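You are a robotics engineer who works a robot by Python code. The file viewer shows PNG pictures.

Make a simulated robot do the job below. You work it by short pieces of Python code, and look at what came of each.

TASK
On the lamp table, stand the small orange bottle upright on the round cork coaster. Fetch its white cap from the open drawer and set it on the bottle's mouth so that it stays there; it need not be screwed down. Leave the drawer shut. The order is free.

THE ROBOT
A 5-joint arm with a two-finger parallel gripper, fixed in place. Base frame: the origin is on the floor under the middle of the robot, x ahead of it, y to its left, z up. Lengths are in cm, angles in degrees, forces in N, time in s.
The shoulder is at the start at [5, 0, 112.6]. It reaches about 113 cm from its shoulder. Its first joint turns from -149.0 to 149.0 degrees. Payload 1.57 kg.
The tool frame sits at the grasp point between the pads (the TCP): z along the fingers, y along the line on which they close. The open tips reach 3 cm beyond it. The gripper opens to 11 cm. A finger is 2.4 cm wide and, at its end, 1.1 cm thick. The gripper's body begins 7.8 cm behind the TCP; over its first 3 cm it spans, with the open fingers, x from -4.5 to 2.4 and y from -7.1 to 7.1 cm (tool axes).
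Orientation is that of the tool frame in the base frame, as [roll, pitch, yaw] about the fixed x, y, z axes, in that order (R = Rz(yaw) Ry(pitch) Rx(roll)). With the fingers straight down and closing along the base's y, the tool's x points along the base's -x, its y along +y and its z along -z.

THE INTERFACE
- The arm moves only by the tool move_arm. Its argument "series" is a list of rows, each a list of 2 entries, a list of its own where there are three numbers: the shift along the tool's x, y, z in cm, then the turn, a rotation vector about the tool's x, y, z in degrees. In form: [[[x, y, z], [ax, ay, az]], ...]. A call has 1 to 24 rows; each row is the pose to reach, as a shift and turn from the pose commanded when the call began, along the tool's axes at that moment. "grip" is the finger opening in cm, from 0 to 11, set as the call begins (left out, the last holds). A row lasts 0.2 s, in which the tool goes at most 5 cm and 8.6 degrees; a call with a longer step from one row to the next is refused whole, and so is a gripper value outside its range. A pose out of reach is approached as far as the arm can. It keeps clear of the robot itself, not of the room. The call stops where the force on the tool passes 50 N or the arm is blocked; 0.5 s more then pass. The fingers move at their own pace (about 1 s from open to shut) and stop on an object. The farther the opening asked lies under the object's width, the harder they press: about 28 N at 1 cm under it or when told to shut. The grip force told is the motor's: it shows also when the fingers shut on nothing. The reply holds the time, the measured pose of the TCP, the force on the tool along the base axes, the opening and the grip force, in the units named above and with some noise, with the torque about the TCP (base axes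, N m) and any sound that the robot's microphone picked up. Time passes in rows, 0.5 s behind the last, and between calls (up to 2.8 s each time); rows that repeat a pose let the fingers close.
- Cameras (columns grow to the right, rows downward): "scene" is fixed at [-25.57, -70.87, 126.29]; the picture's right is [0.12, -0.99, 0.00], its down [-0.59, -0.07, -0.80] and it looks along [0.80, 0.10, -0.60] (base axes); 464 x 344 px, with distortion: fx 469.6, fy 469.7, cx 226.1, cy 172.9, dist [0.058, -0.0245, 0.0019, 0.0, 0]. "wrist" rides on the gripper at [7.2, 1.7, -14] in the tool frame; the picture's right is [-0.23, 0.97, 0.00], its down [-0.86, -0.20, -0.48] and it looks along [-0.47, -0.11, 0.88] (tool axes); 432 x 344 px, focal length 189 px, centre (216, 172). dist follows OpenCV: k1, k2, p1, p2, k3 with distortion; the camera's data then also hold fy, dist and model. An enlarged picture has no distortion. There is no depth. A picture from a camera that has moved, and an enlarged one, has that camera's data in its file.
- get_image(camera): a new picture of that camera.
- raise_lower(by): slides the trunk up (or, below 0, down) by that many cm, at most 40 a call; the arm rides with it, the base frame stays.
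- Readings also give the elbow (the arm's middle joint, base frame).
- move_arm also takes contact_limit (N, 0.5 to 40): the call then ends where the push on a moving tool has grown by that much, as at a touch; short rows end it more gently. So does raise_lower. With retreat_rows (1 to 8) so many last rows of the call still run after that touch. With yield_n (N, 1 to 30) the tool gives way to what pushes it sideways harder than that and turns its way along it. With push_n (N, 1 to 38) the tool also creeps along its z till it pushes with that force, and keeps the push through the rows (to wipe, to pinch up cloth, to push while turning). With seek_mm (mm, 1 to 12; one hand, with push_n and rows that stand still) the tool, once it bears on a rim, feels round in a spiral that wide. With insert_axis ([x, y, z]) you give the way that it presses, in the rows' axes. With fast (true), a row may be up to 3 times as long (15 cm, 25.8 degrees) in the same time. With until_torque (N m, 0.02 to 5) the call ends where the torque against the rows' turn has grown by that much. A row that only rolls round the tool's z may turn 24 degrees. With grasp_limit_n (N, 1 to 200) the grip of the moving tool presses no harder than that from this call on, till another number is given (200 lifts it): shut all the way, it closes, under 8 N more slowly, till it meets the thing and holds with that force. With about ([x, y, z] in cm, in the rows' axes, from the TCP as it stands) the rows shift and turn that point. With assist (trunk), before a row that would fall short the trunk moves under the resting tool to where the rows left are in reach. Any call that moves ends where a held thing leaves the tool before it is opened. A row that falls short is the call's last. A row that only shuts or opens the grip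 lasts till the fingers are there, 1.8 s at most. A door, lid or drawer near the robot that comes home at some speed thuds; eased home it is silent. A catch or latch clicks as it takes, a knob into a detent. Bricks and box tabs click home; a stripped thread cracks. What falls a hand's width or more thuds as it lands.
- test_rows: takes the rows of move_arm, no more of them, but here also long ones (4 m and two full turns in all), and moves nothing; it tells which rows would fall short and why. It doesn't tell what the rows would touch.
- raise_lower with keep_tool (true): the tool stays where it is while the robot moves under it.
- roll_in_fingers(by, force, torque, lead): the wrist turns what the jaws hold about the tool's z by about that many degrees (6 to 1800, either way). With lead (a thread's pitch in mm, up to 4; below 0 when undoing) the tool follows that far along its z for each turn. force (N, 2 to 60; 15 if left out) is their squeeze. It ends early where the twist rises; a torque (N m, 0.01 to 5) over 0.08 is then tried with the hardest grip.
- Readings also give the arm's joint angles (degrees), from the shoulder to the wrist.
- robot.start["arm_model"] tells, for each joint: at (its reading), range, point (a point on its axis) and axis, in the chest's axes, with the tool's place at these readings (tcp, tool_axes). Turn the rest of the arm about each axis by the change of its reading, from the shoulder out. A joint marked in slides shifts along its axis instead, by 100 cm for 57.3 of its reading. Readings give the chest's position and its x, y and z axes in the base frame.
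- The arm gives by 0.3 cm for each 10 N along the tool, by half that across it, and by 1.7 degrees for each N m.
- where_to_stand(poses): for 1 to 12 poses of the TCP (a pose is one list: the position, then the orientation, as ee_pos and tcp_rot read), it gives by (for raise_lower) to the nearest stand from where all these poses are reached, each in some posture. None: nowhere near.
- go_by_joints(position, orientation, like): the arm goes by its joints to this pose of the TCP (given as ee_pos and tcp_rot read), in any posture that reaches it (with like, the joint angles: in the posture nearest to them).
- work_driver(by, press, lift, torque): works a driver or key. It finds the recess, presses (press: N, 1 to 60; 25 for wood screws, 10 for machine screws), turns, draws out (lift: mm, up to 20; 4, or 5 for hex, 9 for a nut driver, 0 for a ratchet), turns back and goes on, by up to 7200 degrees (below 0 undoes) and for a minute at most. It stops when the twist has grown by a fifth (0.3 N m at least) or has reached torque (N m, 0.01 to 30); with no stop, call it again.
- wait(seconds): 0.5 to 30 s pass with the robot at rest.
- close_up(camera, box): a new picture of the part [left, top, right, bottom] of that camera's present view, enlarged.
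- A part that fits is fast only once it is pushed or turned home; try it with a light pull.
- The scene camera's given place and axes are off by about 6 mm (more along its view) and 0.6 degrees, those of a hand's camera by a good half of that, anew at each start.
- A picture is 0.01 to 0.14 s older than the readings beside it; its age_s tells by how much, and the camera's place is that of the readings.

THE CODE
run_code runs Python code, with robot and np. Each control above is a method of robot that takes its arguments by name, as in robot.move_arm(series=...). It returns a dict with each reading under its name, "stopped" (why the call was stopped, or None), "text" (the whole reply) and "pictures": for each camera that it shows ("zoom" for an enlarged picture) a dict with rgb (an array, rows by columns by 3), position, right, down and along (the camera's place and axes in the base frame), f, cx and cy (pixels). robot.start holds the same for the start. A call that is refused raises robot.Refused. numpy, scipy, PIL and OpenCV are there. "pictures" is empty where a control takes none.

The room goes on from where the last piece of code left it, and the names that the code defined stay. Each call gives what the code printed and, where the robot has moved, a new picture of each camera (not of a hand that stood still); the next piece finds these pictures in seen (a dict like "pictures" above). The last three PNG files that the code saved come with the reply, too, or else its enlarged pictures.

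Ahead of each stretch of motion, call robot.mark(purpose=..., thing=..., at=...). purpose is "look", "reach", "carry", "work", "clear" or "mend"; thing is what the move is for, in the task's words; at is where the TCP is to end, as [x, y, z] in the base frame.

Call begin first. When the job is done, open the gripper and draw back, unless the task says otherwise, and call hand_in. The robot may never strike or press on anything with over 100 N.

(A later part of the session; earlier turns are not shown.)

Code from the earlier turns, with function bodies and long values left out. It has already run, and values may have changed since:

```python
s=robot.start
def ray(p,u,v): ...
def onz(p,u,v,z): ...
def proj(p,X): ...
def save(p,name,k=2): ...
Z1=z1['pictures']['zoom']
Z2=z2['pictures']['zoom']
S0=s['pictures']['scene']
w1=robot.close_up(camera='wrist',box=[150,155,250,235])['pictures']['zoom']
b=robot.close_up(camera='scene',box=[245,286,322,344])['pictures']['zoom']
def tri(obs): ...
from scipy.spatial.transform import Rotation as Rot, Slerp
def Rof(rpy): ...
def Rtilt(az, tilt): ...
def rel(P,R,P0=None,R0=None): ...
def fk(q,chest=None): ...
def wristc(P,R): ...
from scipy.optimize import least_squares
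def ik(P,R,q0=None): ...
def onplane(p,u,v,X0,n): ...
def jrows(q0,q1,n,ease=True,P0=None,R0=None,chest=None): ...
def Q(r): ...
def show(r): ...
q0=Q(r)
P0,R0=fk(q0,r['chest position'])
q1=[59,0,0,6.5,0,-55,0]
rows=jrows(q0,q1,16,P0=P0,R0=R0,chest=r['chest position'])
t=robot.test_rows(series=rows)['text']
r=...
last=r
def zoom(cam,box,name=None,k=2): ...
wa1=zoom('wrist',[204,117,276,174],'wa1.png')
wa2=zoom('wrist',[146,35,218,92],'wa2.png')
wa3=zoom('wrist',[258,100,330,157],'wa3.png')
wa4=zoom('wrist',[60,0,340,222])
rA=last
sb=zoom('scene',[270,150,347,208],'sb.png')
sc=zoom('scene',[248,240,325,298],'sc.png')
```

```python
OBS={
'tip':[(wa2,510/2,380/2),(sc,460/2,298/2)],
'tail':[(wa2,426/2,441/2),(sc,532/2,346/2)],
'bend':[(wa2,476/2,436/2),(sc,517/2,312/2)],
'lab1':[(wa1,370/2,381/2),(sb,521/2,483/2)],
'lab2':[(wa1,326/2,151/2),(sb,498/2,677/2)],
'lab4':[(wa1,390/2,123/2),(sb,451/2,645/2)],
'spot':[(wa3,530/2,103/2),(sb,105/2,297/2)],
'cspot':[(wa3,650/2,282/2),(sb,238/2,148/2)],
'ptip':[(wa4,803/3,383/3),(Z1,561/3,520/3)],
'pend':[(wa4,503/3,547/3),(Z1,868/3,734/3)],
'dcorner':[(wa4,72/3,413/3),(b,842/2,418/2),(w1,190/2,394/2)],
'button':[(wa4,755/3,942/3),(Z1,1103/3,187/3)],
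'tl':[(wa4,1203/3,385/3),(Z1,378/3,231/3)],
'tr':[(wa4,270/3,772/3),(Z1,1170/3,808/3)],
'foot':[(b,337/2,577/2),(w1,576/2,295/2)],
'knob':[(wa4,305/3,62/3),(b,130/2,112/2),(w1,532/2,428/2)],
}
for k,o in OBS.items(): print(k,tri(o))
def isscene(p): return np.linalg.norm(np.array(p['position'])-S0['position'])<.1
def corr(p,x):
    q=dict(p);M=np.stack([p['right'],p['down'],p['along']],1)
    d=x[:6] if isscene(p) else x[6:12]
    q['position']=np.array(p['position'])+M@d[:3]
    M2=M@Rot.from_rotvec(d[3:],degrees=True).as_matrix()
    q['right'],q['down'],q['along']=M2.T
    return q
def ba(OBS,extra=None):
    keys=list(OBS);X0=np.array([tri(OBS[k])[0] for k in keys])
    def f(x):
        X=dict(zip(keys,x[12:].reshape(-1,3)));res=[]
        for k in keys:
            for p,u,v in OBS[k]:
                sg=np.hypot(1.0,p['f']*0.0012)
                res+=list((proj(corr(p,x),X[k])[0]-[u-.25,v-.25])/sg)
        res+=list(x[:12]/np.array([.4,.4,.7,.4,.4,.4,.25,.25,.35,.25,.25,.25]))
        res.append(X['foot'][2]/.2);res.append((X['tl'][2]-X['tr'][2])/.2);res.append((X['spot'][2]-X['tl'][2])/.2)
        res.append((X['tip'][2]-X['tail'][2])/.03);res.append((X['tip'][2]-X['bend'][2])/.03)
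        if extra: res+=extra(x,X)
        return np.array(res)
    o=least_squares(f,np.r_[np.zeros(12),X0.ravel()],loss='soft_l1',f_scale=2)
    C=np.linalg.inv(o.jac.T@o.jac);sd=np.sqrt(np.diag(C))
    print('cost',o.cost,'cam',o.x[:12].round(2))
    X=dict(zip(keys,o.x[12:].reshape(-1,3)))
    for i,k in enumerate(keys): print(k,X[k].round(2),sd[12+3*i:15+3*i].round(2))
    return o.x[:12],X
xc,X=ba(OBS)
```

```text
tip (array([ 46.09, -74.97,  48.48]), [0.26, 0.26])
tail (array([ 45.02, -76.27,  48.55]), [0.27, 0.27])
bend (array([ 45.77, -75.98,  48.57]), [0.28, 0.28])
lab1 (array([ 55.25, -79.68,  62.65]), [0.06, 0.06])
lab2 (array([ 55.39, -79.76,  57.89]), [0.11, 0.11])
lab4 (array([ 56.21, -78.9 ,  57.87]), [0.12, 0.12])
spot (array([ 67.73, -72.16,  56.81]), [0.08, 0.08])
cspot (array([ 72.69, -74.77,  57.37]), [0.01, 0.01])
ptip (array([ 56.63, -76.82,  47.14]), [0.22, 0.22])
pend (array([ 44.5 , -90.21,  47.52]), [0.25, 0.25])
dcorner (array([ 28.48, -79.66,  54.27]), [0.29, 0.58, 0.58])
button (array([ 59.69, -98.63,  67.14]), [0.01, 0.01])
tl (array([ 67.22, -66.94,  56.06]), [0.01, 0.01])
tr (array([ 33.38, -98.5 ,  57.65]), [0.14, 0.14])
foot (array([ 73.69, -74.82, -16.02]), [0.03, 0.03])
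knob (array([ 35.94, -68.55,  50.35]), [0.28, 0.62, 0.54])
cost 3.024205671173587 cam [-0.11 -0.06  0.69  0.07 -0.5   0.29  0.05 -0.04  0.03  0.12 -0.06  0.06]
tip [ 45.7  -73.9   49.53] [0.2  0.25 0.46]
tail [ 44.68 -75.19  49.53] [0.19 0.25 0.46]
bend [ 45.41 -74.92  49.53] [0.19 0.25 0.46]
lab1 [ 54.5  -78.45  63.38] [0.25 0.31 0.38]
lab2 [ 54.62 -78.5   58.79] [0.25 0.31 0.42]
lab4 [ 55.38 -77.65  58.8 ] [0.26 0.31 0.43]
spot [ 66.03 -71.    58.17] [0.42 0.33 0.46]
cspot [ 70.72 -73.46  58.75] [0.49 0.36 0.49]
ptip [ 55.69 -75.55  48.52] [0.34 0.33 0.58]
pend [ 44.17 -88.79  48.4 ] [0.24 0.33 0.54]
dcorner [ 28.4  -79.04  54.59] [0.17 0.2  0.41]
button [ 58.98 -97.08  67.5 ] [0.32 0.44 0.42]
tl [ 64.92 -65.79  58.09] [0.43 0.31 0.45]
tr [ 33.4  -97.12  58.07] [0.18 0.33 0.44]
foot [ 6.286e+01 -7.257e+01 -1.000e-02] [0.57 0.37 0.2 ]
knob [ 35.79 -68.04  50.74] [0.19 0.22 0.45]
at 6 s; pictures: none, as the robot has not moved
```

```python
def fitcirc(views,init,x=None,fixz=None,fixr=None,k=2):
    x=xc if x is None else x
    def f(c):
        res=[]
        for p,pts in views:
            q=corr(p,x)
            th=np.linspace(0,2*np.pi,1440)
            uv=proj(q,np.c_[c[0]+c[3]*np.cos(th),c[1]+c[3]*np.sin(th),np.full_like(th,c[2])])
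            cen=uv.mean(0)
            for u,v in pts:
                pt=np.array([u/k-.25,v/k-.25]);i=np.argmin(np.linalg.norm(uv-pt,axis=1))
                tg=uv[(i+1)%1439]-uv[i-1 if i else -2];n=np.array([tg[1],-tg[0]])/np.linalg.norm(tg)
                if n@(uv[i]-cen)<0:n=-n
                res.append(n@(pt-uv[i]))
        if fixz is not None: res.append((c[2]-fixz)*1000)
        if fixr is not None: res.append((c[3]-fixr)*1000)
        return res
    o=least_squares(f,init,diff_step=1e-5);return o.x.round(2),np.round(np.std(o.fun),2)
mouth_w=(wa1,[(347,520),(365,548),(400,563),(440,566),(490,557),(540,533),(572,500),(579,475)])
mouth_s=(sb,[(467,345),(480,318),(510,299),(550,292),(600,298),(640,318),(665,345),(671,370)])
print('mouth',fitcirc([mouth_w,mouth_s],[56,-79.5,65,1.9]))
base_w=(wa1,[(293,170),(310,143),(350,114),(400,99),(440,103),(470,120)])
base_s=(Z2,[(2*224,2*295),(2*235,2*309),(2*260,2*317),(2*285,2*311),(2*296,2*300)])
print('base',fitcirc([base_w,base_s],[56,-79.5,58,1.9]))
co_w=(wa3,[(180,420),(250,328),(350,259),(450,218),(540,198),(620,194),(700,215),(741,265),(735,330),(690,400),(600,468),(500,520),(400,551)])
co_s=(sb,[(158,190),(185,128),(260,82),(370,62),(470,72),(570,110),(635,170),(654,225),(635,280),(420,354),(320,339),(230,298),(175,245)])
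print('coaster',fitcirc([co_w,co_s],[69,-77,58.7,4.7]))
ct_w=(wa2,[(310,370),(325,313),(370,272),(425,260),(490,273),(545,318),(570,390),(550,455),(500,492),(445,502),(380,485),(330,440)])
ct_s=(sc,[(370,325),(390,283),(430,260),(470,256),(530,270),(572,305),(585,345),(565,390),(520,414),(470,418),(415,400),(380,365)])
print('cap top',fitcirc([ct_w,ct_s],[45,-74.5,49.5,2]))
cb_w=(wa2,[(291,275),(320,220),(370,183),(420,173),(480,183),(530,215),(570,265)])
cb_s=(sc,[(350,410),(375,452),(420,482),(475,492),(530,483),(580,448),(600,410)])
print('cap bottom',fitcirc([cb_w,cb_s],[45,-74.5,48,2.3]))
```

```text
mouth (array([ 56.11, -79.14,  65.08,   1.8 ]), np.float64(0.69))
base (array([ 56.14, -79.16,  58.29,   1.61]), np.float64(0.62))
coaster (array([ 69.26, -76.86,  58.7 ,   5.01]), np.float64(0.99))
cap top (array([ 44.71, -74.22,  49.62,   1.91]), np.float64(0.59))
cap bottom (array([ 44.74, -74.23,  48.03,   2.22]), np.float64(0.94))
at 6 s; pictures: none, as the robot has not moved
```

```python
print('remote',[onz(corr(Z1,xc),u/3,v/3,59.3).round(1) for u,v in ((798,395),(830,368),(870,370))])
def azof(P): return np.degrees(np.arctan2(P[1],P[0]-5))
def ikq(P,R,chest,q0):
    # joints + needed trunk change
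    def f(x):
        p,r=fk([x[0],0,0,x[1],x[2],x[3],x[4]],np.array(chest)+[0,0,x[5]])
        return np.r_[p-P,(r*R.inv()).as_rotvec(degrees=True)]
    x=least_squares(f,[q0[0],q0[3],q0[4],q0[5],q0[6],0]).x
    return np.array([x[0],0,0,x[1],x[2],x[3],x[4]]),x[5]
def cur(r):
    return np.array(r['ee_pos'],float),Rof(r['tcp_rot'])
BOT=np.array([56.12,-79.15,61.2])
Rb=Rtilt(azof(BOT),52);Pb=BOT-Rb.apply([0,0,1.2])
q0=Q(last);ch=last['chest position']
qb,dz=ikq(Pb,Rb,ch,q0);print(Pb,qb,dz)
P0,R0=fk(q0,ch);print(P0,last['ee_pos'])
rows=jrows(q0,qb,8,P0=P0,R0=R0,chest=ch)
t=robot.test_rows(series=rows)['text'];print(t)
robot.mark(purpose='reach',thing='small orange bottle',at=[round(float(v),1) for v in Pb])
if 'every row' in t:
    last=robot.move_arm(series=rows,grip=7);show(last)
```

```text
remote [array([ 53.4, -85. ,  59.3]), array([ 55.4, -86.6,  59.3]), array([ 55.5, -88.3,  59.3])]
[ 55.60696472 -78.35565841  61.93879377] [ 57.19274392   0.           0.          12.86291835   0.07810392
 -37.99008302  -0.07599545] -18.072656865177937
[ 44.78953108 -66.0385397   75.1910315 ] [44.64, -66.02, 75.11]
every row is in reach
time_s: 8.2
ee_pos: [55.78, -78.25, 79.86]
tcp_rot: [-179.9, 51.6, 122.9]
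force: [-0.7, -0.1, 0.1]
ft_torque: [0.01, 0.01, 0.02]
width: 6.99
grasp_force: 0.1
joint angles: [57.1, 0.0, 0.0, 13.0, 0.1, -38.4, -0.1]
elbow: [40.03, -54.25, 94.75]
joints allow a turn about the tool's z of: [170.0, -170.0]
trunk travel left (down, up): [-44.1, 52.9]
chest position: [0.07, -0.04, 94.65]
chest axes: [[1.0, 0.0, 0.0001], [0.0, 1.0, 0.0], [-0.0001, 0.0, 1.0]]
at 8 s; pictures: scene, wrist
```

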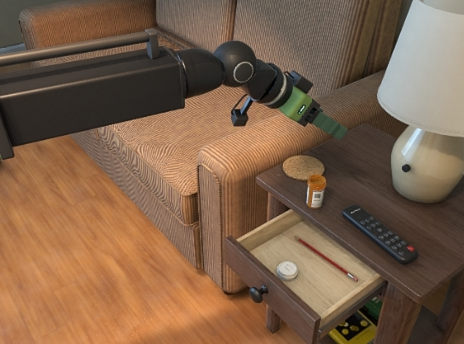

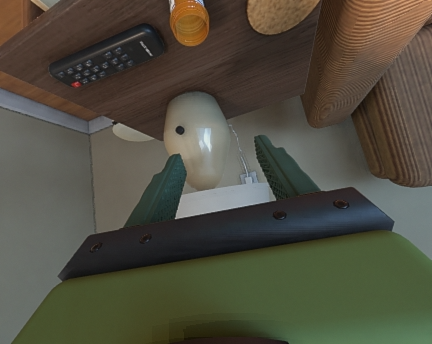

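```python
rB=last
wb1=zoom('wrist',[154,0,226,57],'wb1.png')
wb2=zoom('wrist',[150,110,294,224],'wb2.png',3)
sf=zoom('scene',[290,95,367,153],'sf.png')
```

```text
at 8 s; pictures: wb1.png, wb2.png, sf.png
```

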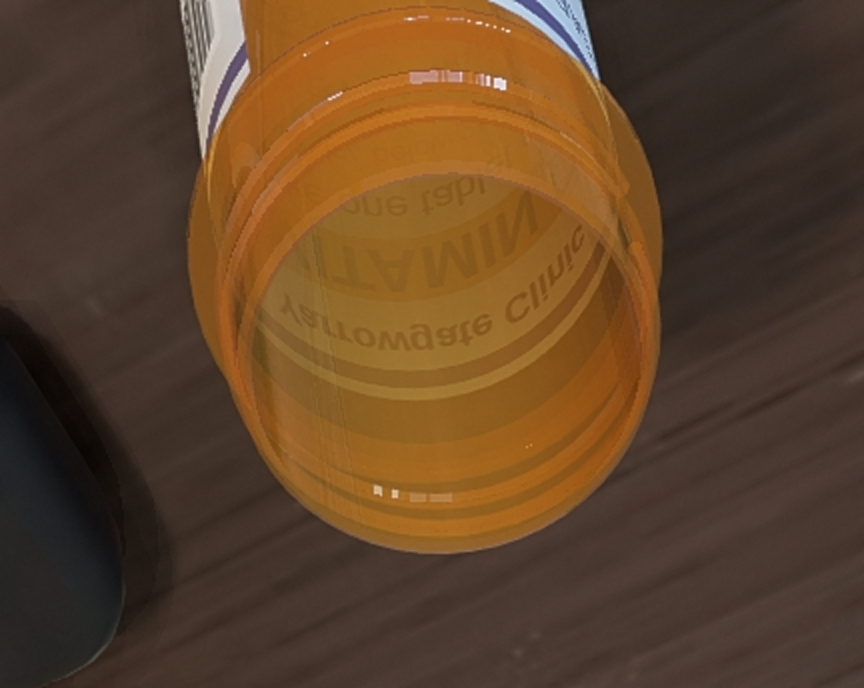

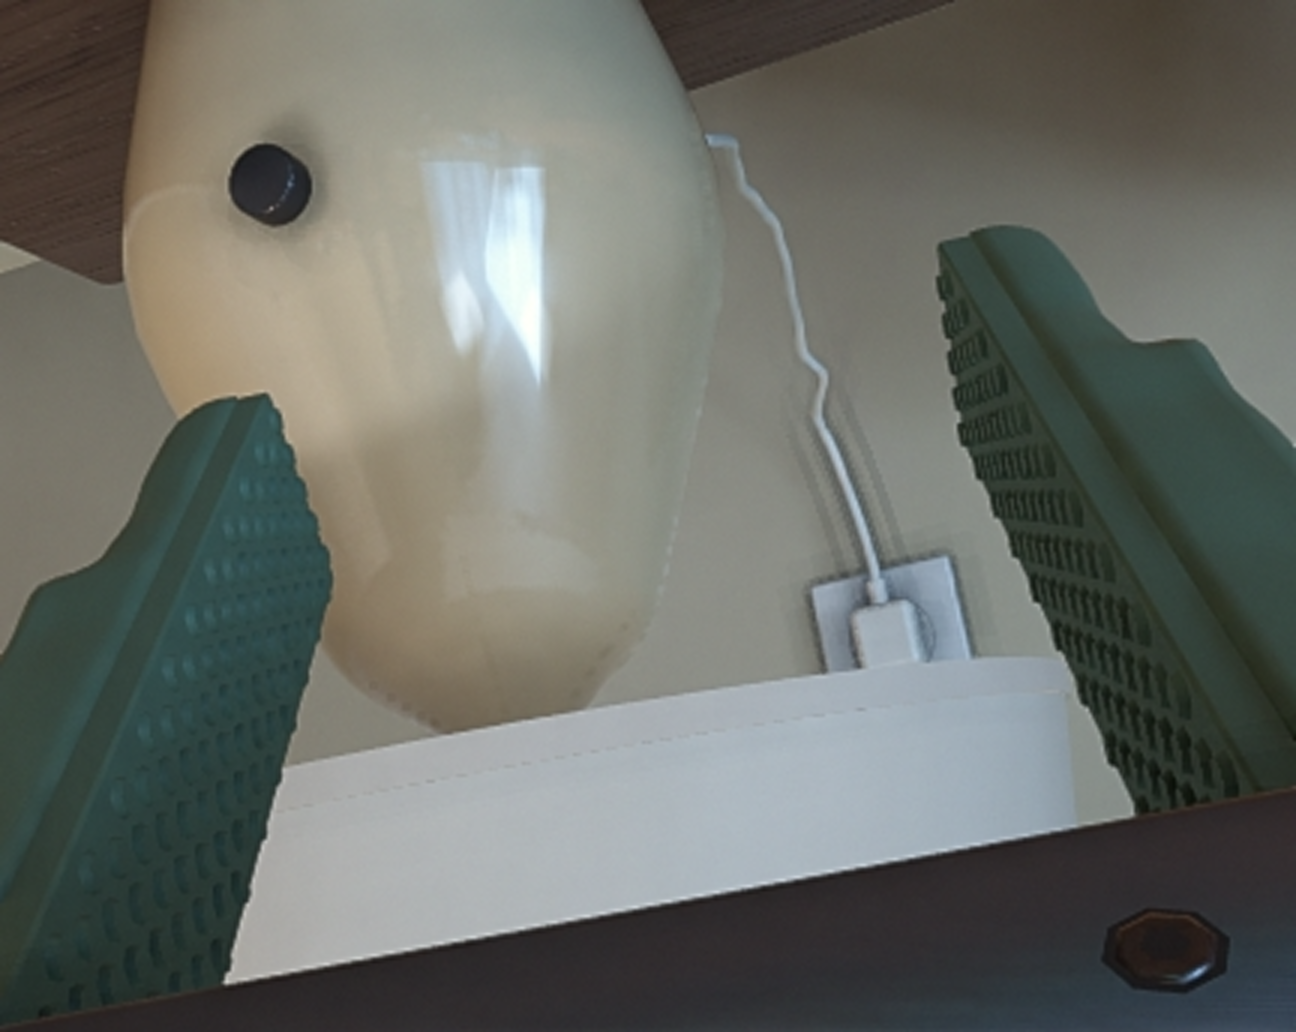

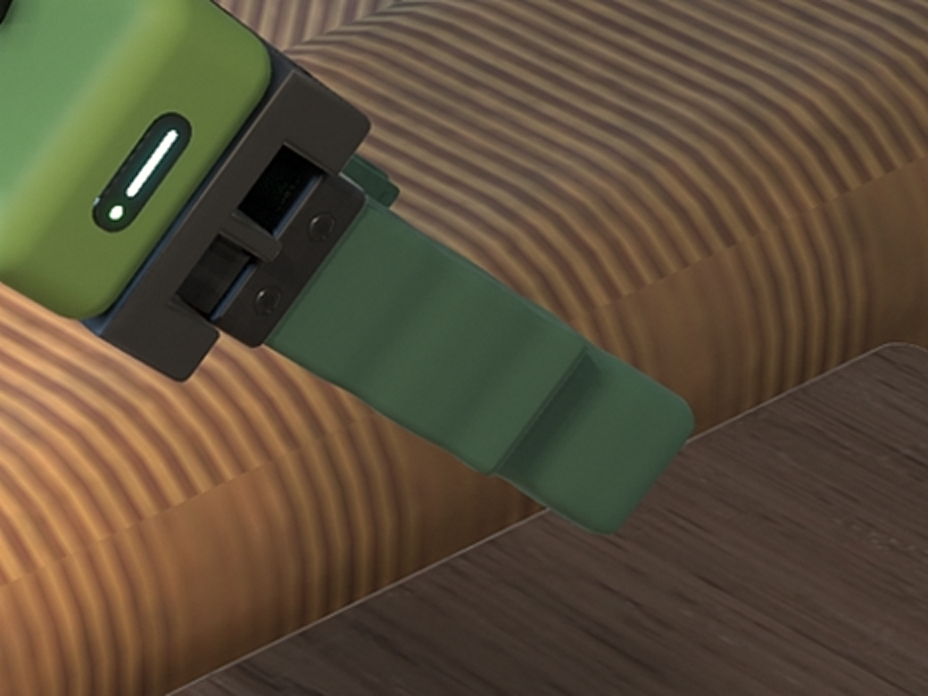

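```python
OBS['lab1'].append((wb1,249/2,72/2))
OBS['button'].append((wb2,268/3,184/3))
xc,X=ba(OBS)
mouth_b=(wb1,[(242,390),(270,465),(330,522),(390,547),(450,553),(530,535),(600,485),(645,410),(656,340)])
print('mouth',fitcirc([mouth_w,mouth_s,mouth_b],[56,-79.5,65,1.9]))
print('mouth wrist only',fitcirc([mouth_w,mouth_b],[56,-79.5,65,1.9]))
print('coaster',fitcirc([co_w,co_s],[69,-77,58.7,4.7]))
print('cap top',fitcirc([ct_w,ct_s],[45,-74.5,49.5,2]))
P,R=cur(last)
for sy,(u,v) in ((-1,(268,394)),(1,(939,243)),(-1,(332,572))):
    for x in (np.zeros(12),xc):
        pt=onplane(corr(wb2,x),u/3-.25,v/3-.25,P+R.apply([0,0,3]),R.apply([0,0,1]))
        print(sy,R.inv().apply(pt-P).round(2))
print(proj(corr(sf,xc),[P+R.apply(v) for v in ([1.2,-4.3,3],[-1.2,-4.3,3])])*2)
```

```text
cost 6.0841299968715825 cam [ 0.03 -0.03  1.1  -0.07 -0.6   0.1  -0.21 -0.08  0.13  0.21  0.02 -0.23]
tip [ 45.39 -73.88  49.64] [0.15 0.21 0.46]
tail [ 44.38 -75.17  49.64] [0.15 0.22 0.46]
bend [ 45.1  -74.89  49.64] [0.15 0.22 0.46]
lab1 [ 54.21 -78.29  63.36] [0.16 0.28 0.38]
lab2 [ 54.28 -78.39  58.82] [0.19 0.28 0.42]
lab4 [ 55.03 -77.55  58.83] [0.2  0.28 0.43]
spot [ 65.53 -70.89  58.19] [0.32 0.29 0.45]
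cspot [ 70.22 -73.33  58.72] [0.39 0.33 0.48]
ptip [ 55.29 -75.48  48.61] [0.29 0.3  0.58]
pend [ 43.91 -88.67  48.53] [0.21 0.32 0.54]
dcorner [ 28.23 -79.06  54.7 ] [0.16 0.18 0.42]
button [ 58.74 -96.82  67.37] [0.19 0.42 0.38]
tl [ 64.39 -65.73  58.13] [0.34 0.27 0.45]
tr [ 33.3  -96.99  58.14] [0.18 0.33 0.44]
foot [ 6.257e+01 -7.257e+01 -1.000e-02] [0.58 0.3  0.2 ]
knob [ 35.53 -68.11  50.84] [0.17 0.18 0.46]
mouth (array([ 55.85, -79.  ,  65.01,   1.75]), np.float64(1.27))
mouth wrist only (array([ 55.83, -78.96,  65.05,   1.75]), np.float64(1.44))
coaster (array([ 68.82, -76.72,  58.67,   4.97]), np.float64(1.09))
cap top (array([ 44.4 , -74.2 ,  49.72,   1.9 ]), np.float64(0.74))
-1 [ 1.06 -3.52  3.  ]
-1 [ 1.22 -3.66  3.  ]
1 [1.08 3.77 3.  ]
1 [1.27 3.55 3.  ]
-1 [-1.2  -3.51  3.  ]
-1 [-1.01 -3.63  3.  ]
[[601.87581867 532.30946821]
 [696.0822006  408.93826307]]
at 8 s; pictures: none, as the robot has not moved
```

```python
def T(r,v):
    P,R=cur(r);return P+R.apply(v)
FO=[(s,w1,90/2,24/2,-1,1),(s,w1,160/2,198/2,-1,-1),(rA,wa1,668/2,224/2,1,1),(rB,wb2,268/3,394/3,-1,1),(rB,wb2,939/3,243/3,1,1),(rB,wb2,332/3,572/3,-1,-1)]
def fing(x,X):
    out=[];dy=[];dx=[]
    for r,p,u,v,sy,sx in FO:
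        P,R=cur(r)
        pt=R.inv().apply(onplane(corr(p,x),u-.25,v-.25,P+R.apply([0,0,3]),R.apply([0,0,1]))-P)
        dy.append(sy*pt[1]-r['width']/2);dx.append(sx*pt[0])
    dy=np.array(dy);dx=np.array(dx)
    fing.v=(dx.round(2),dy.round(2))
    return list((dy-dy.mean())/.04)+list((dx-dx.mean())/.05)+[(dy.mean()-.08)/.08]
xc,X=ba(OBS,fing);print(fing.v)
print('mouth',fitcirc([mouth_w,mouth_s,mouth_b],[56,-79.5,65,1.9]))
print('coaster',fitcirc([co_w,co_s],[69,-77,58.7,4.7]))
print('cap top',fitcirc([ct_w,ct_s],[45,-74.5,49.5,2]))
```

```text
cost 23.382374551016166 cam [ 0.03 -0.03  1.09 -0.05 -0.67  0.06 -0.23 -0.05  0.01  0.21  0.1  -0.21]
tip [ 45.37 -73.78  49.73] [0.1  0.17 0.26]
tail [ 44.36 -75.07  49.73] [0.1  0.17 0.26]
bend [ 45.08 -74.79  49.73] [0.1  0.17 0.26]
lab1 [ 54.14 -78.14  63.47] [0.11 0.21 0.2 ]
lab2 [ 54.25 -78.28  58.91] [0.15 0.24 0.24]
lab4 [ 55.   -77.43  58.92] [0.15 0.24 0.25]
spot [ 65.49 -70.77  58.29] [0.29 0.23 0.28]
cspot [ 70.16 -73.2   58.84] [0.36 0.28 0.32]
ptip [ 55.27 -75.36  48.71] [0.27 0.26 0.42]
pend [ 43.91 -88.55  48.61] [0.19 0.28 0.36]
dcorner [ 28.22 -78.98  54.77] [0.12 0.14 0.23]
button [ 58.7  -96.67  67.44] [0.15 0.35 0.21]
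tl [ 64.35 -65.62  58.23] [0.31 0.21 0.28]
tr [ 33.3  -96.88  58.22] [0.15 0.28 0.26]
foot [ 6.264e+01 -7.245e+01 -1.000e-02] [0.42 0.27 0.2 ]
knob [ 35.51 -68.03  50.93] [0.12 0.13 0.26]
(array([1.06, 1.29, 1.06, 1.22, 1.27, 1.03]), array([0.03, 0.03, 0.13, 0.19, 0.08, 0.16]))
mouth (array([ 55.79, -78.86,  65.11,   1.75]), np.float64(1.36))
coaster (array([ 68.76, -76.58,  58.78,   4.97]), np.float64(1.02))
cap top (array([ 44.38, -74.1 ,  49.81,   1.9 ]), np.float64(0.74))
at 8 s; pictures: none, as the robot has not moved
```

```python
robot.mark(purpose='reach',thing='small orange bottle',at=[55.4,-78.1,62.0])
last=robot.raise_lower(by=-17.85);show(last);rC=last
wc1=zoom('wrist',[160,120,280,216],'wc1.png',3)
sg=zoom('scene',[270,155,347,213],'sg.png')
```

```text
time_s: 10.6
ee_pos: [55.67, -78.41, 62.1]
tcp_rot: [180.0, 51.7, 123.0]
force: [0.3, 0.1, 0.6]
ft_torque: [0.0, -0.03, 0.01]
width: 6.99
grasp_force: 0.1
joint angles: [57.2, 0.0, 0.0, 12.9, 0.2, -38.3, -0.2]
elbow: [40.06, -54.37, 77.04]
trunk travel left (down, up): [-26.2, 70.8]
chest position: [-0.06, -0.02, 76.76]
chest axes: [[1.0, 0.0, 0.0001], [0.0, 1.0, 0.0], [-0.0001, 0.0, 1.0]]
at 11 s; pictures: scene, wrist, wc1.png, sg.png
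```

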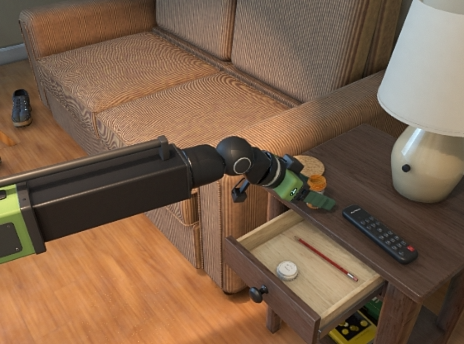

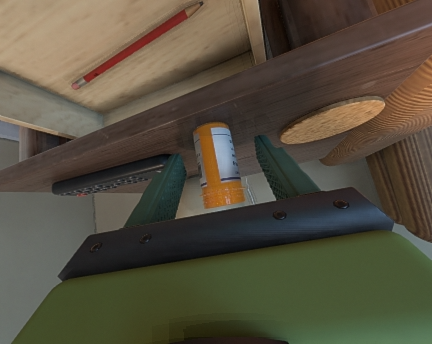

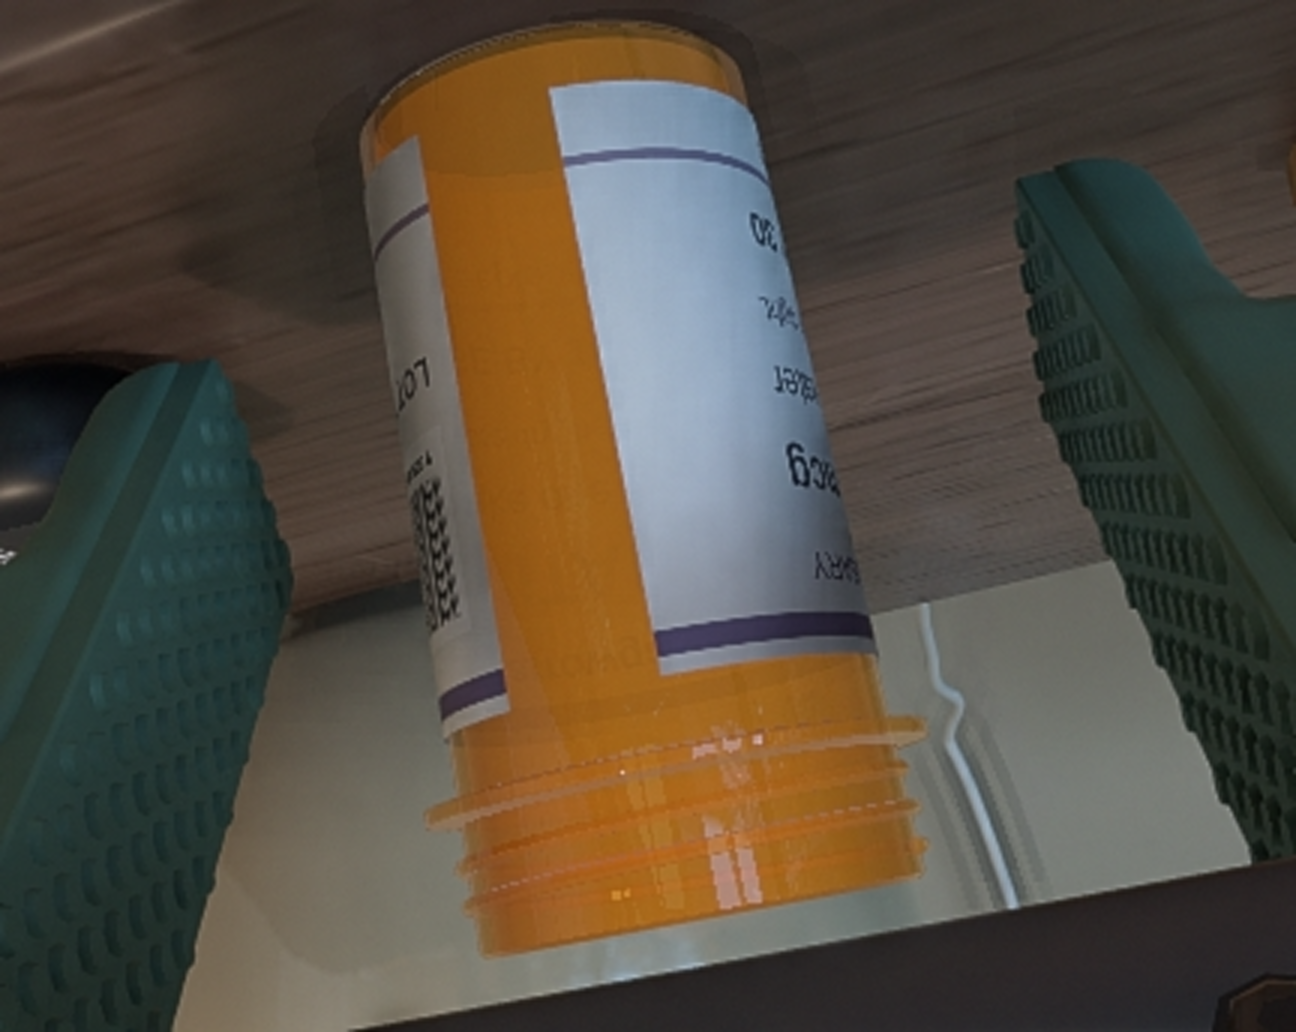

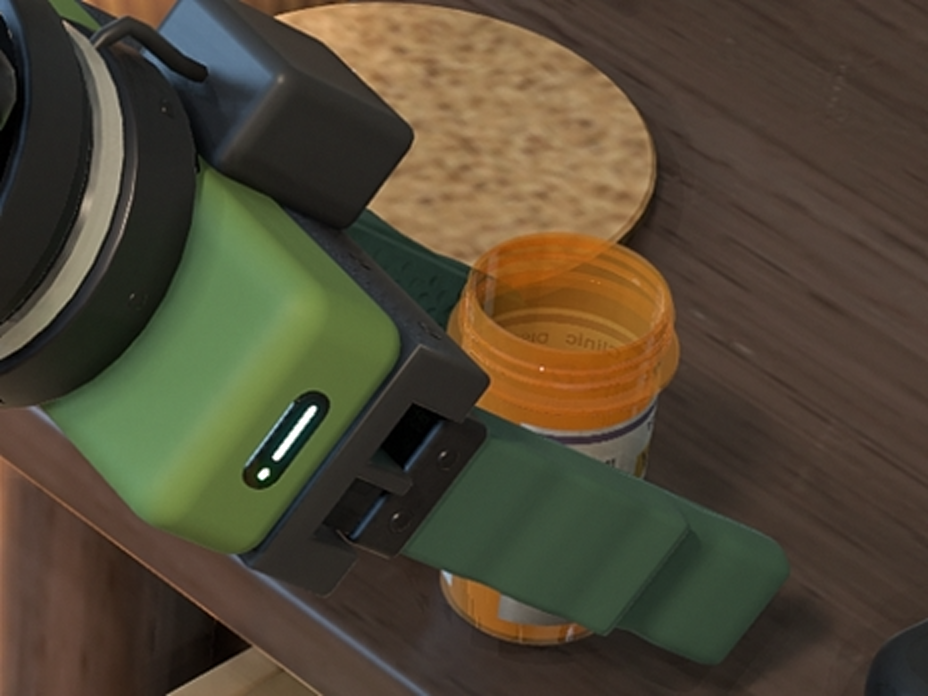

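```python
OBS['lab1'].append((wc1,508/3,709/3))
OBS['lab2'].append((wc1,418/3,136/3))
OBS['lab4'].append((wc1,550/3,89/3))
OBS['lab3']=[(wa1,444/2,352/2),(wc1,661/3,675/3)]
wc2=zoom('wrist',[270,70,390,166],'wc2.png',3)
wc3=zoom('wrist',[60,0,220,127],'wc3.png',3)
xc,X=ba(OBS,fing);print(fing.v)
print('mouth',fitcirc([mouth_w,mouth_s,mouth_b],[56,-79.5,65,1.9]))
def axisfit(p,left,right,k,x=None):
    # vertical cylinder from silhouettes: bearing and half angle
    x=xc if x is None else x;q=corr(p,x)
    def az(pts): return np.mean([np.arctan2(*ray(q,u/k-.25,v/k-.25)[1][[1,0]]) for u,v in pts])
    a1,a2=az(left),az(right)
    return q['position'],np.degrees((a1+a2)/2),abs(np.sin((a1-a2)/2))
o,azm,sh=axisfit(wc1,[(369,220),(398,400),(443,730)],[(760,140),(818,390),(877,655)],3)
for D in (15.2,15.5,15.8): print(D,D*sh,o[:2]+D*np.array([np.cos(np.radians(azm)),np.sin(np.radians(azm))]))
o,azm,sh=axisfit(wc1,[(426,820)],[(926,725)],3);print(sh*15.5,azm)
for nm,(u,v) in dict(topL=(487,956),topR=(922,876),flL=(426,820),flR=(926,725),base=(545,27)).items():
    oo,d=ray(corr(wc1,xc),u/3,v/3);D=15.5 if nm!='base' else 13.8
    print(nm,(oo+d*D/np.hypot(*d[:2])).round(2))
```

```text
cost 24.831228737547818 cam [ 0.04 -0.04  0.78 -0.04 -0.64  0.22 -0.26 -0.01  0.03  0.33  0.14 -0.06]
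tip [ 45.45 -73.84  49.52] [0.08 0.12 0.15]
tail [ 44.44 -75.13  49.52] [0.08 0.13 0.15]
bend [ 45.16 -74.85  49.52] [0.08 0.13 0.15]
lab1 [ 54.22 -78.23  63.3 ] [0.07 0.12 0.06]
lab2 [ 54.38 -78.41  58.74] [0.08 0.16 0.09]
lab4 [ 55.16 -77.58  58.73] [0.09 0.16 0.09]
spot [ 65.73 -70.88  58.11] [0.25 0.19 0.21]
cspot [ 70.42 -73.33  58.68] [0.33 0.23 0.25]
ptip [ 55.42 -75.45  48.48] [0.25 0.22 0.35]
pend [ 43.98 -88.69  48.35] [0.18 0.22 0.28]
dcorner [ 28.21 -79.03  54.58] [0.1  0.1  0.16]
button [ 58.81 -96.91  67.28] [0.13 0.26 0.15]
tl [ 64.61 -65.7   58.04] [0.27 0.17 0.21]
tr [ 33.29 -97.05  58.01] [0.13 0.2  0.18]
foot [ 6.245e+01 -7.239e+01 -2.000e-02] [0.3  0.22 0.2 ]
knob [ 35.53 -68.04  50.75] [0.11 0.1  0.18]
lab3 [ 55.14 -77.52  63.28] [0.09 0.15 0.06]
(array([1.07, 1.28, 1.05, 1.22, 1.25, 1.02]), array([0.03, 0.03, 0.13, 0.19, 0.08, 0.17]))
mouth (array([ 55.87, -78.96,  64.99,   1.75]), np.float64(1.82))
15.2 1.600662772908649 [ 55.47414003 -78.20297813]
15.5 1.6322548013213196 [ 55.61330714 -78.46874592]
15.8 1.6638468297339903 [ 55.75247424 -78.73451371]
1.920234700982799 -62.36185966419814
topL [ 54.13 -79.15  65.01]
topR [ 57.05 -77.62  65.01]
flL [ 53.86 -79.25  63.93]
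flR [ 57.26 -77.47  63.91]
base [ 54.88 -76.93  58.56]
at 11 s; pictures: wc2.png, wc3.png
```

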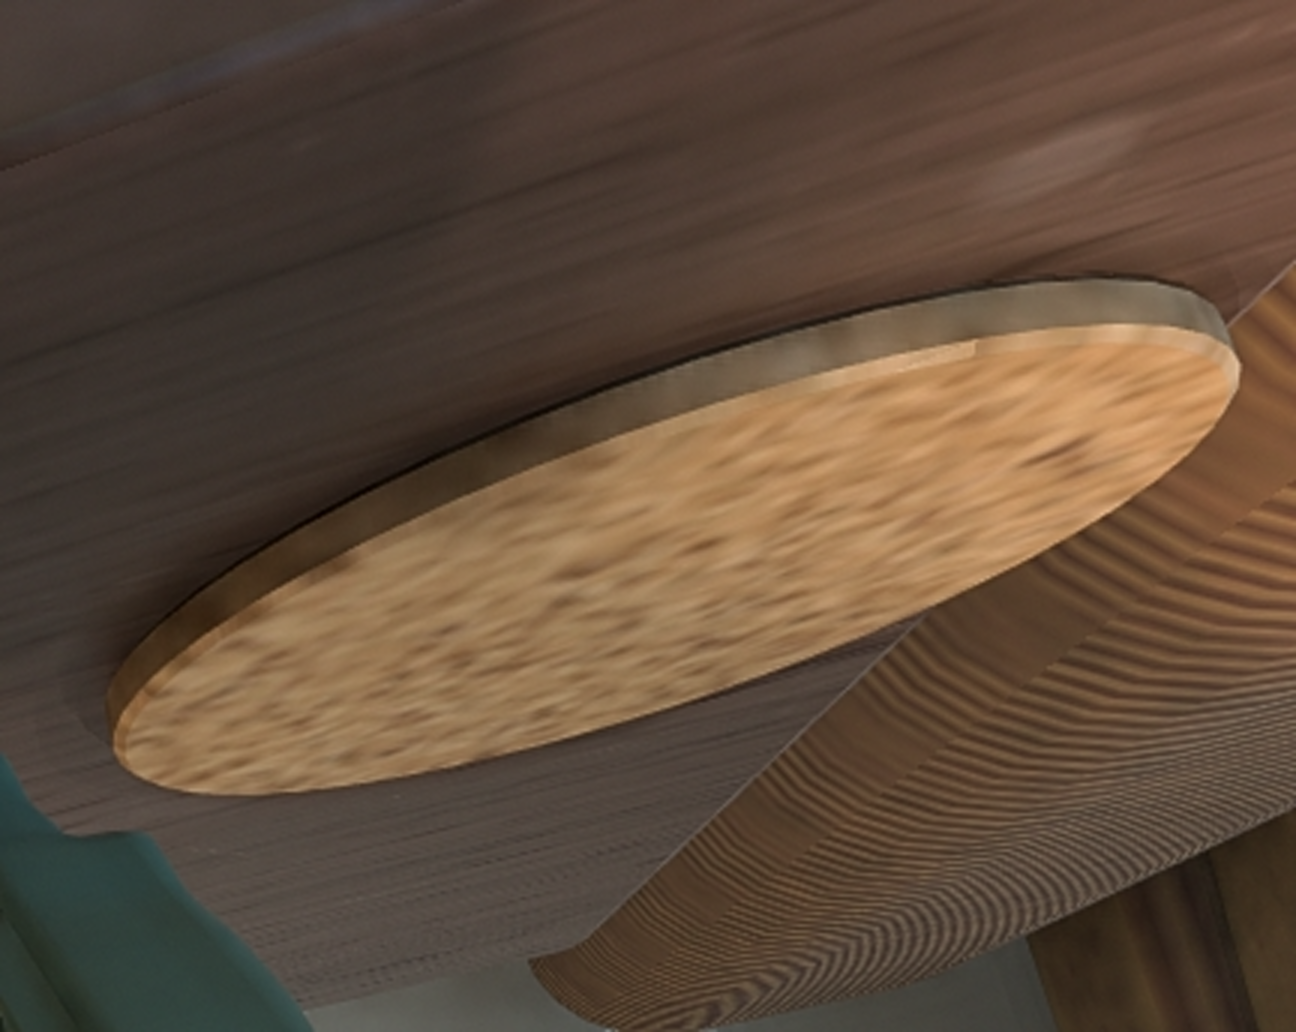

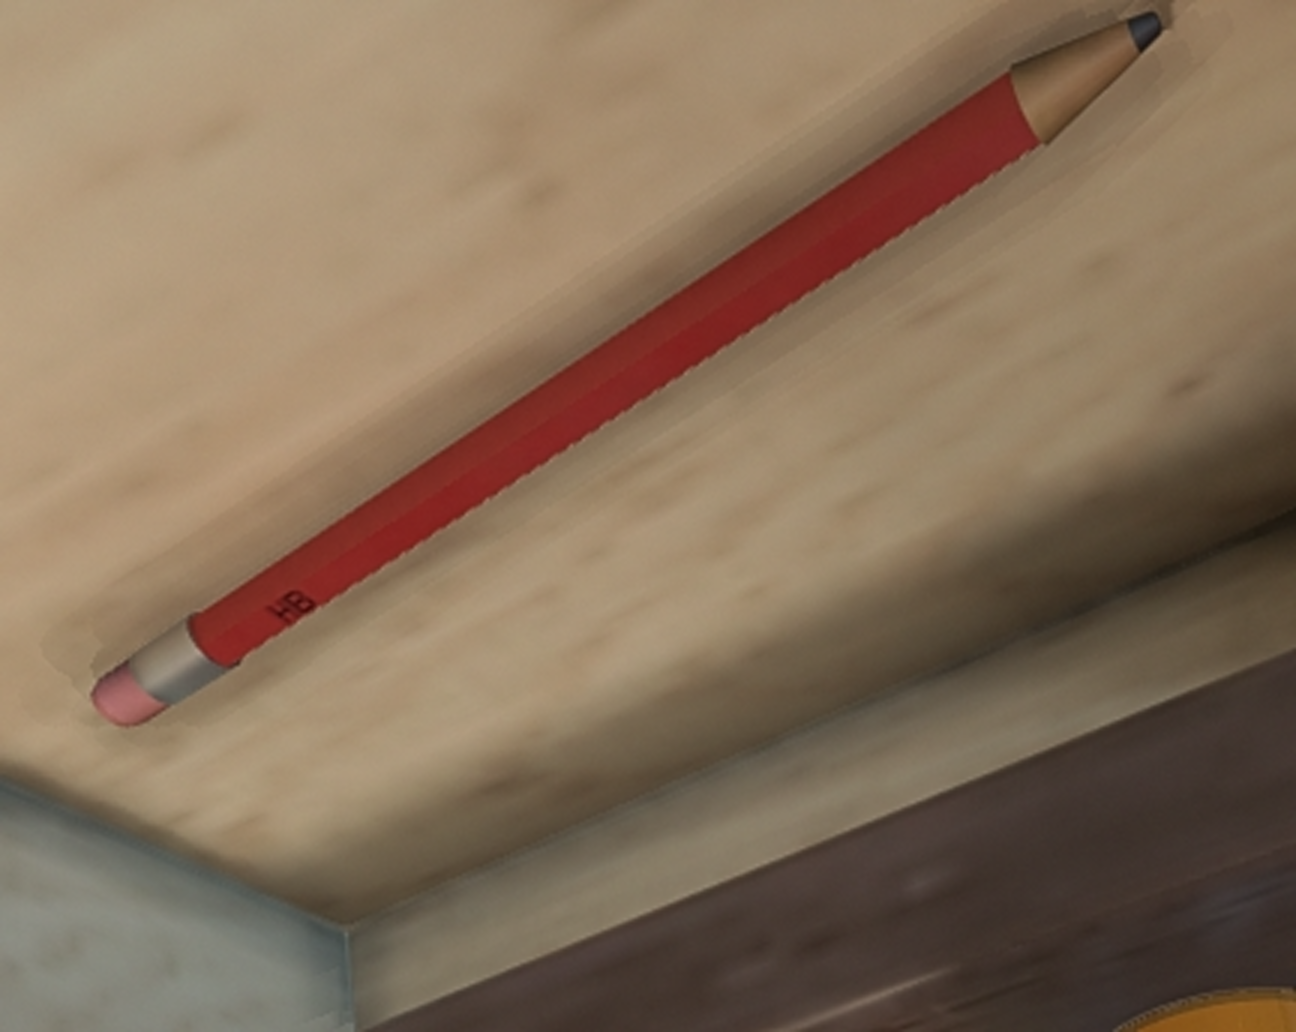

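```python
OBS['cspot'].append((wc2,1057/3,451/3))
OBS['ptip'].append((wc3,1158/3,18/3))
xc,X=ba(OBS,fing)
co_c=(wc2,[(u*2/3,v*2/3) for u,v in [(114,745),(160,785),(240,796),(400,777),(600,728),(800,659),(1000,574),(1130,500),(1220,415),(1240,368),(1200,334),(1130,323),(975,339),(800,383),(600,447),(400,526),(250,603),(150,680)]])
print('coaster',fitcirc([co_w,co_s,co_c],[69,-77,58.7,4.9]))
print('mouth',fitcirc([mouth_w,mouth_s,mouth_b],[56,-79.5,65,1.9]))
robot.mark(purpose='reach',thing='small orange bottle',at=[55.7,-78.4,62.1])
last=robot.move_arm(series=[[[0,0,0],[0,0,0]]],grip=0,grasp_limit_n=14);show(last);rD=last
wd1=zoom('wrist',[160,120,280,216],'wd1.png',3)
if 2.8<last['width']<4.1 and last['grasp_force']>5:
    robot.mark(purpose='carry',thing='small orange bottle',at=[68.8,-76.3,62.7])
    last=robot.raise_lower(by=3);show(last);rE=last
    we1=zoom('wrist',[160,120,280,216],'we1.png',3)
```

```text
cost 25.289039191831897 cam [-0.   -0.03  0.83 -0.03 -0.58  0.28 -0.25 -0.03  0.03  0.29  0.14 -0.04]
tip [ 45.46 -73.86  49.52] [0.08 0.12 0.15]
tail [ 44.45 -75.15  49.52] [0.08 0.12 0.15]
bend [ 45.17 -74.87  49.52] [0.08 0.12 0.15]
lab1 [ 54.23 -78.25  63.3 ] [0.06 0.12 0.06]
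lab2 [ 54.4  -78.46  58.72] [0.08 0.15 0.08]
lab4 [ 55.18 -77.62  58.7 ] [0.09 0.15 0.09]
spot [ 65.8  -70.94  58.07] [0.23 0.17 0.2 ]
cspot [ 70.57 -73.46  58.59] [0.17 0.12 0.08]
ptip [ 55.51 -75.51  48.42] [0.14 0.2  0.28]
pend [ 43.98 -88.72  48.35] [0.18 0.22 0.28]
dcorner [ 28.22 -79.04  54.59] [0.1  0.1  0.16]
button [ 58.83 -96.97  67.27] [0.13 0.25 0.14]
tl [ 64.67 -65.75  58.01] [0.26 0.16 0.2 ]
tr [ 33.29 -97.06  57.99] [0.13 0.2  0.18]
foot [ 6.252e+01 -7.243e+01 -2.000e-02] [0.29 0.22 0.2 ]
knob [ 35.55 -68.05  50.77] [0.1  0.1  0.18]
lab3 [ 55.15 -77.55  63.28] [0.08 0.15 0.06]
coaster (array([ 69.05, -76.81,  58.57,   5.01]), np.float64(0.93))
mouth (array([ 55.9 , -79.  ,  64.97,   1.75]), np.float64(2.06))
time_s: 13.1
ee_pos: [55.71, -78.41, 62.09]
tcp_rot: [179.9, 51.5, 122.9]
force: [-0.2, 0.1, -0.1]
mean force: [0.04, 0.03, 0.05]
ft_torque: [0.0, 0.04, 0.04]
width: 3.36
grasp_force: 13.7
joint angles: [57.1, 0.0, 0.0, 13.0, 0.2, -38.4, -0.2]
elbow: [40.41, -54.37, 76.65]
joints allow a turn about the tool's z of: [170.0, -170.0]
trunk travel left (down, up): [-26.2, 70.8]
chest position: [-0.06, -0.02, 76.81]
chest axes: [[1.0, 0.0, 0.0001], [0.0, 1.0, 0.0], [-0.0001, 0.0, 1.0]]
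time_s: 14.0
ee_pos: [55.58, -78.19, 64.98]
tcp_rot: [179.9, 51.7, 122.9]
force: [0.2, -0.4, -0.2]
ft_torque: [-0.02, -0.02, -0.03]
width: 3.36
grasp_force: 13.6
joint angles: [57.2, 0.0, 0.0, 12.9, 0.2, -38.3, -0.2]
elbow: [39.86, -54.41, 79.63]
trunk travel left (down, up): [-29.2, 67.8]
chest position: [0.08, 0.03, 79.68]
chest axes: [[1.0, 0.0, 0.0001], [0.0, 1.0, 0.0], [-0.0001, 0.0, 1.0]]
at 14 s; pictures: scene, wrist, wd1.png, we1.png
```

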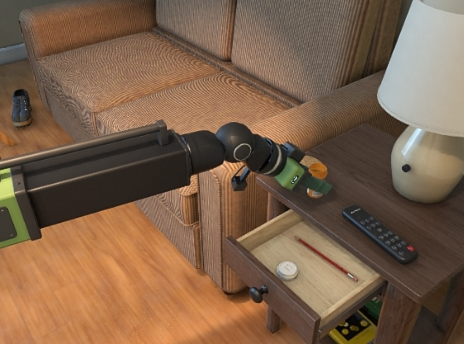

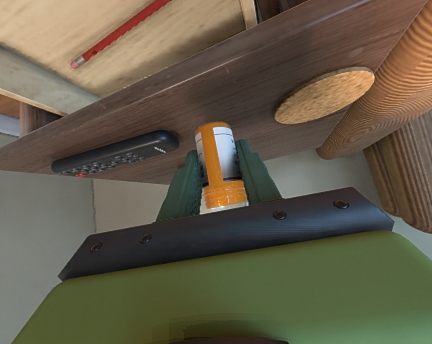

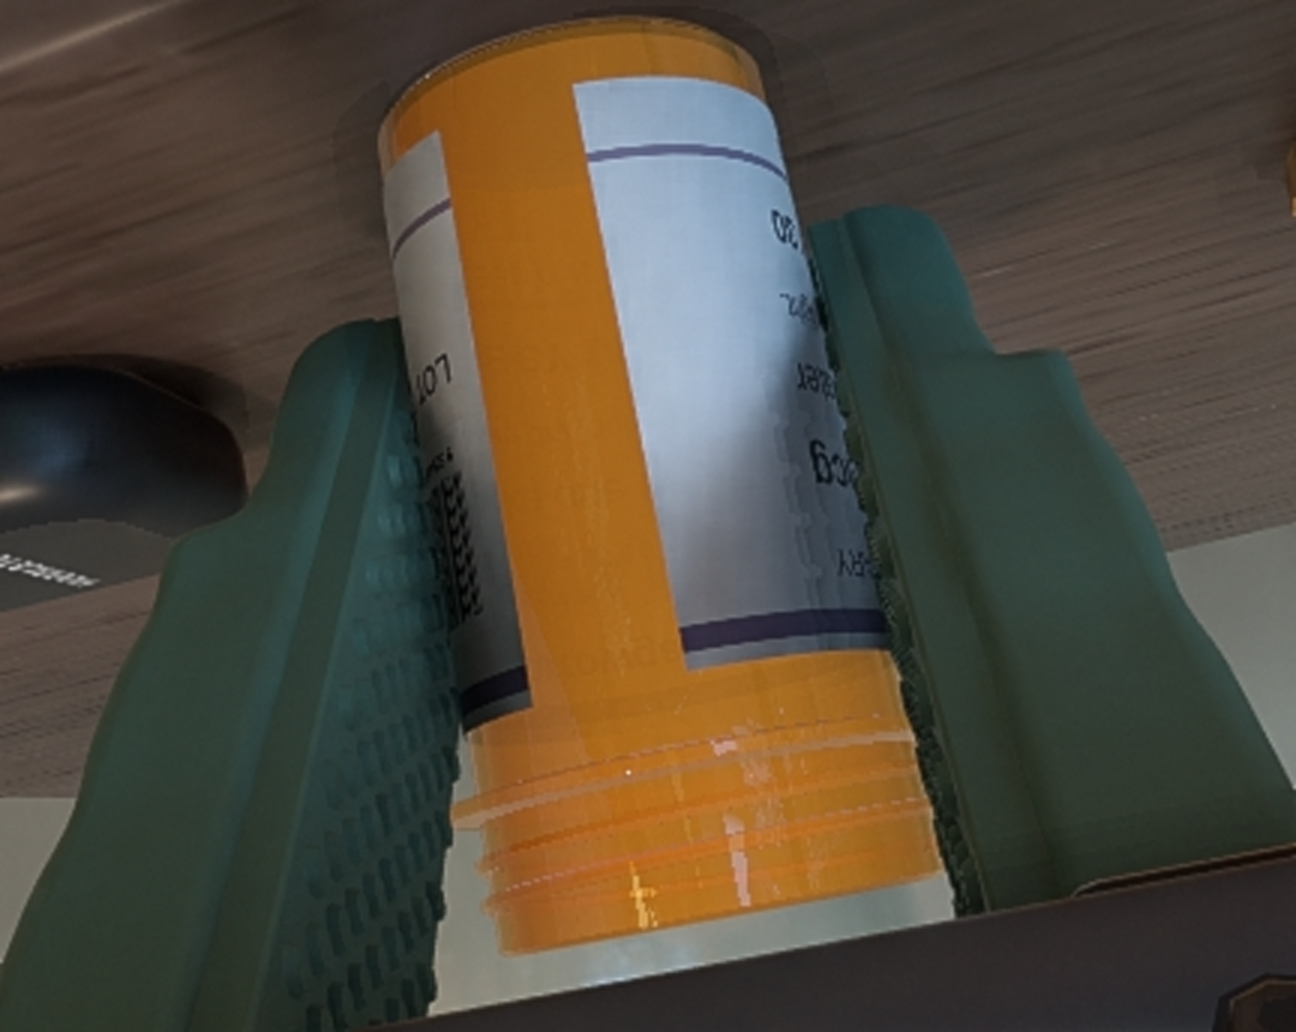

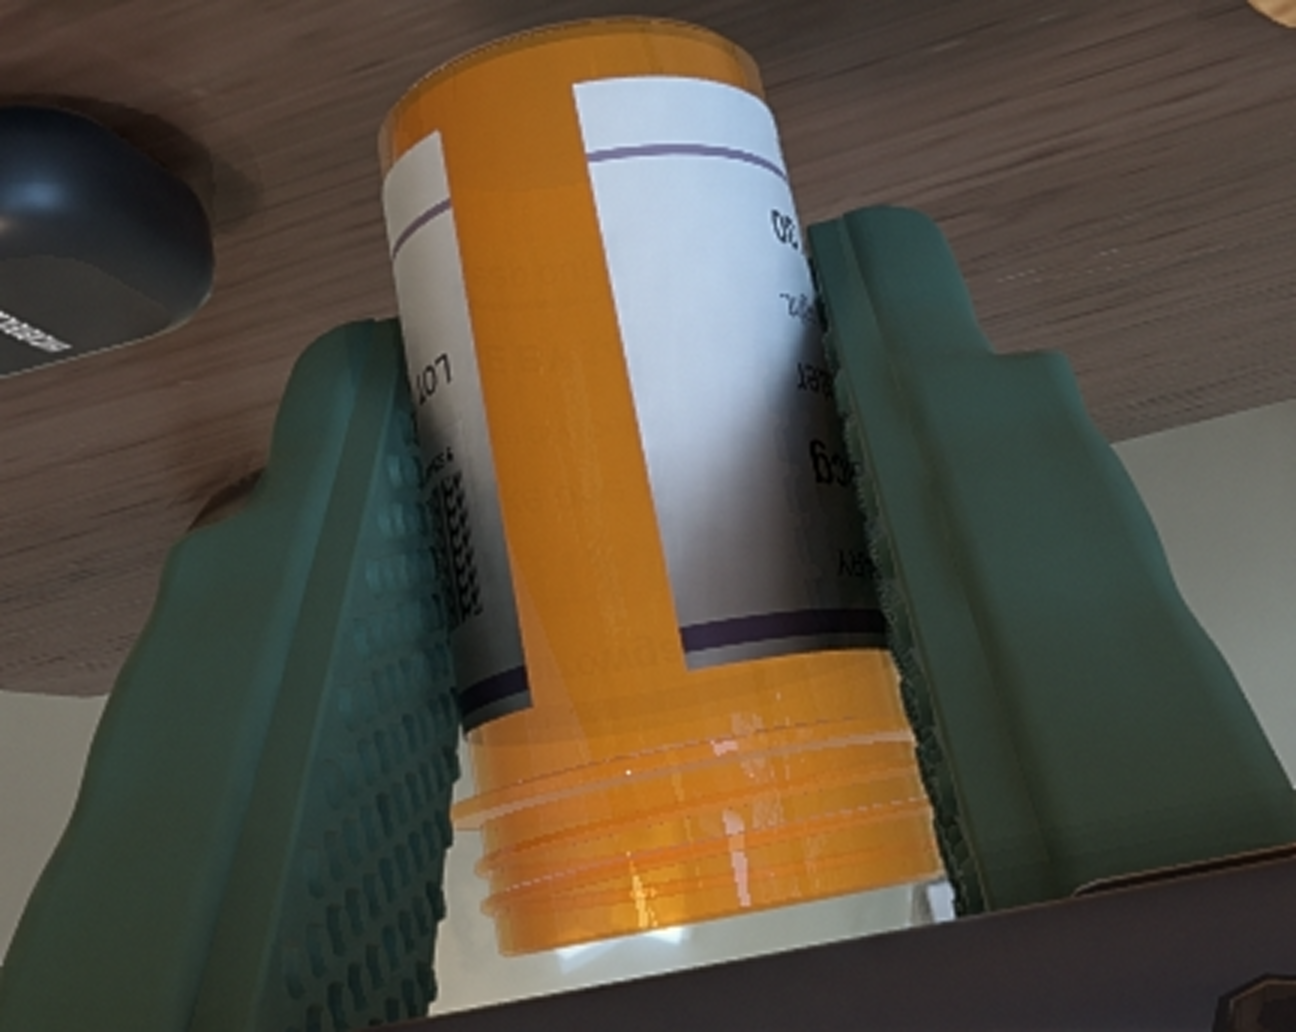

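```python
COA=np.array([69.05,-76.81,58.57])
def hvec(az): return np.array([np.cos(np.radians(az)),np.sin(np.radians(az)),0])
def goto(r,P,R,n,grip=None,go=True,**kw):
    # horizontal place and orientation by the joints; height follows from the trunk as it stands
    q0=Q(r);ch=r['chest position'];P0,R0=fk(q0,ch)
    Pm,Rm=cur(r)
    q1,dz=ikq(np.array(P)+(P0-Pm)*0,R,ch,q0)
    rows=jrows(q0,q1,n,P0=P0,R0=R0,chest=ch)
    t=robot.test_rows(series=rows)['text'];print('q',q1.round(1),'dz',round(dz,2),t)
    if not go or 'every row' not in t: return r
    if grip is not None: kw['grip']=grip
    r=robot.move_arm(series=rows,**kw);show(r);return r
az=azof(COA);Pc=COA-0.6*hvec(az);Pc[2]=62.65
robot.mark(purpose='carry',thing='small orange bottle',at=[round(float(v),1) for v in Pc])
last=goto(last,Pc,Rtilt(az,51.6),7);rF=last
wf1=zoom('wrist',[140,70,290,190],'wf1.png',3)
print(Pc)
```

```text
q [ 50.3   0.    0.   16.5   0.1 -38.4  -0.1] dz -2.26 every row is in reach
time_s: 16.0
ee_pos: [68.7, -76.47, 65.06]
tcp_rot: [179.7, 51.9, 129.4]
force: [-0.4, 0.2, -0.2]
ft_torque: [-0.03, 0.0, -0.04]
width: 3.38
grasp_force: 14.1
joint angles: [50.2, 0.0, 0.0, 16.5, 0.3, -38.2, 0.0]
elbow: [50.29, -54.17, 80.01]
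joints allow a turn about the tool's z of: [170.0, -170.0]
trunk travel left (down, up): [-29.2, 67.8]
chest position: [0.08, 0.03, 79.64]
chest axes: [[1.0, 0.0, 0.0001], [0.0, 1.0, 0.0], [-0.0001, 0.0, 1.0]]
[ 68.66574185 -76.34919019  62.65      ]
at 16 s; pictures: scene, wrist, wf1.png
```

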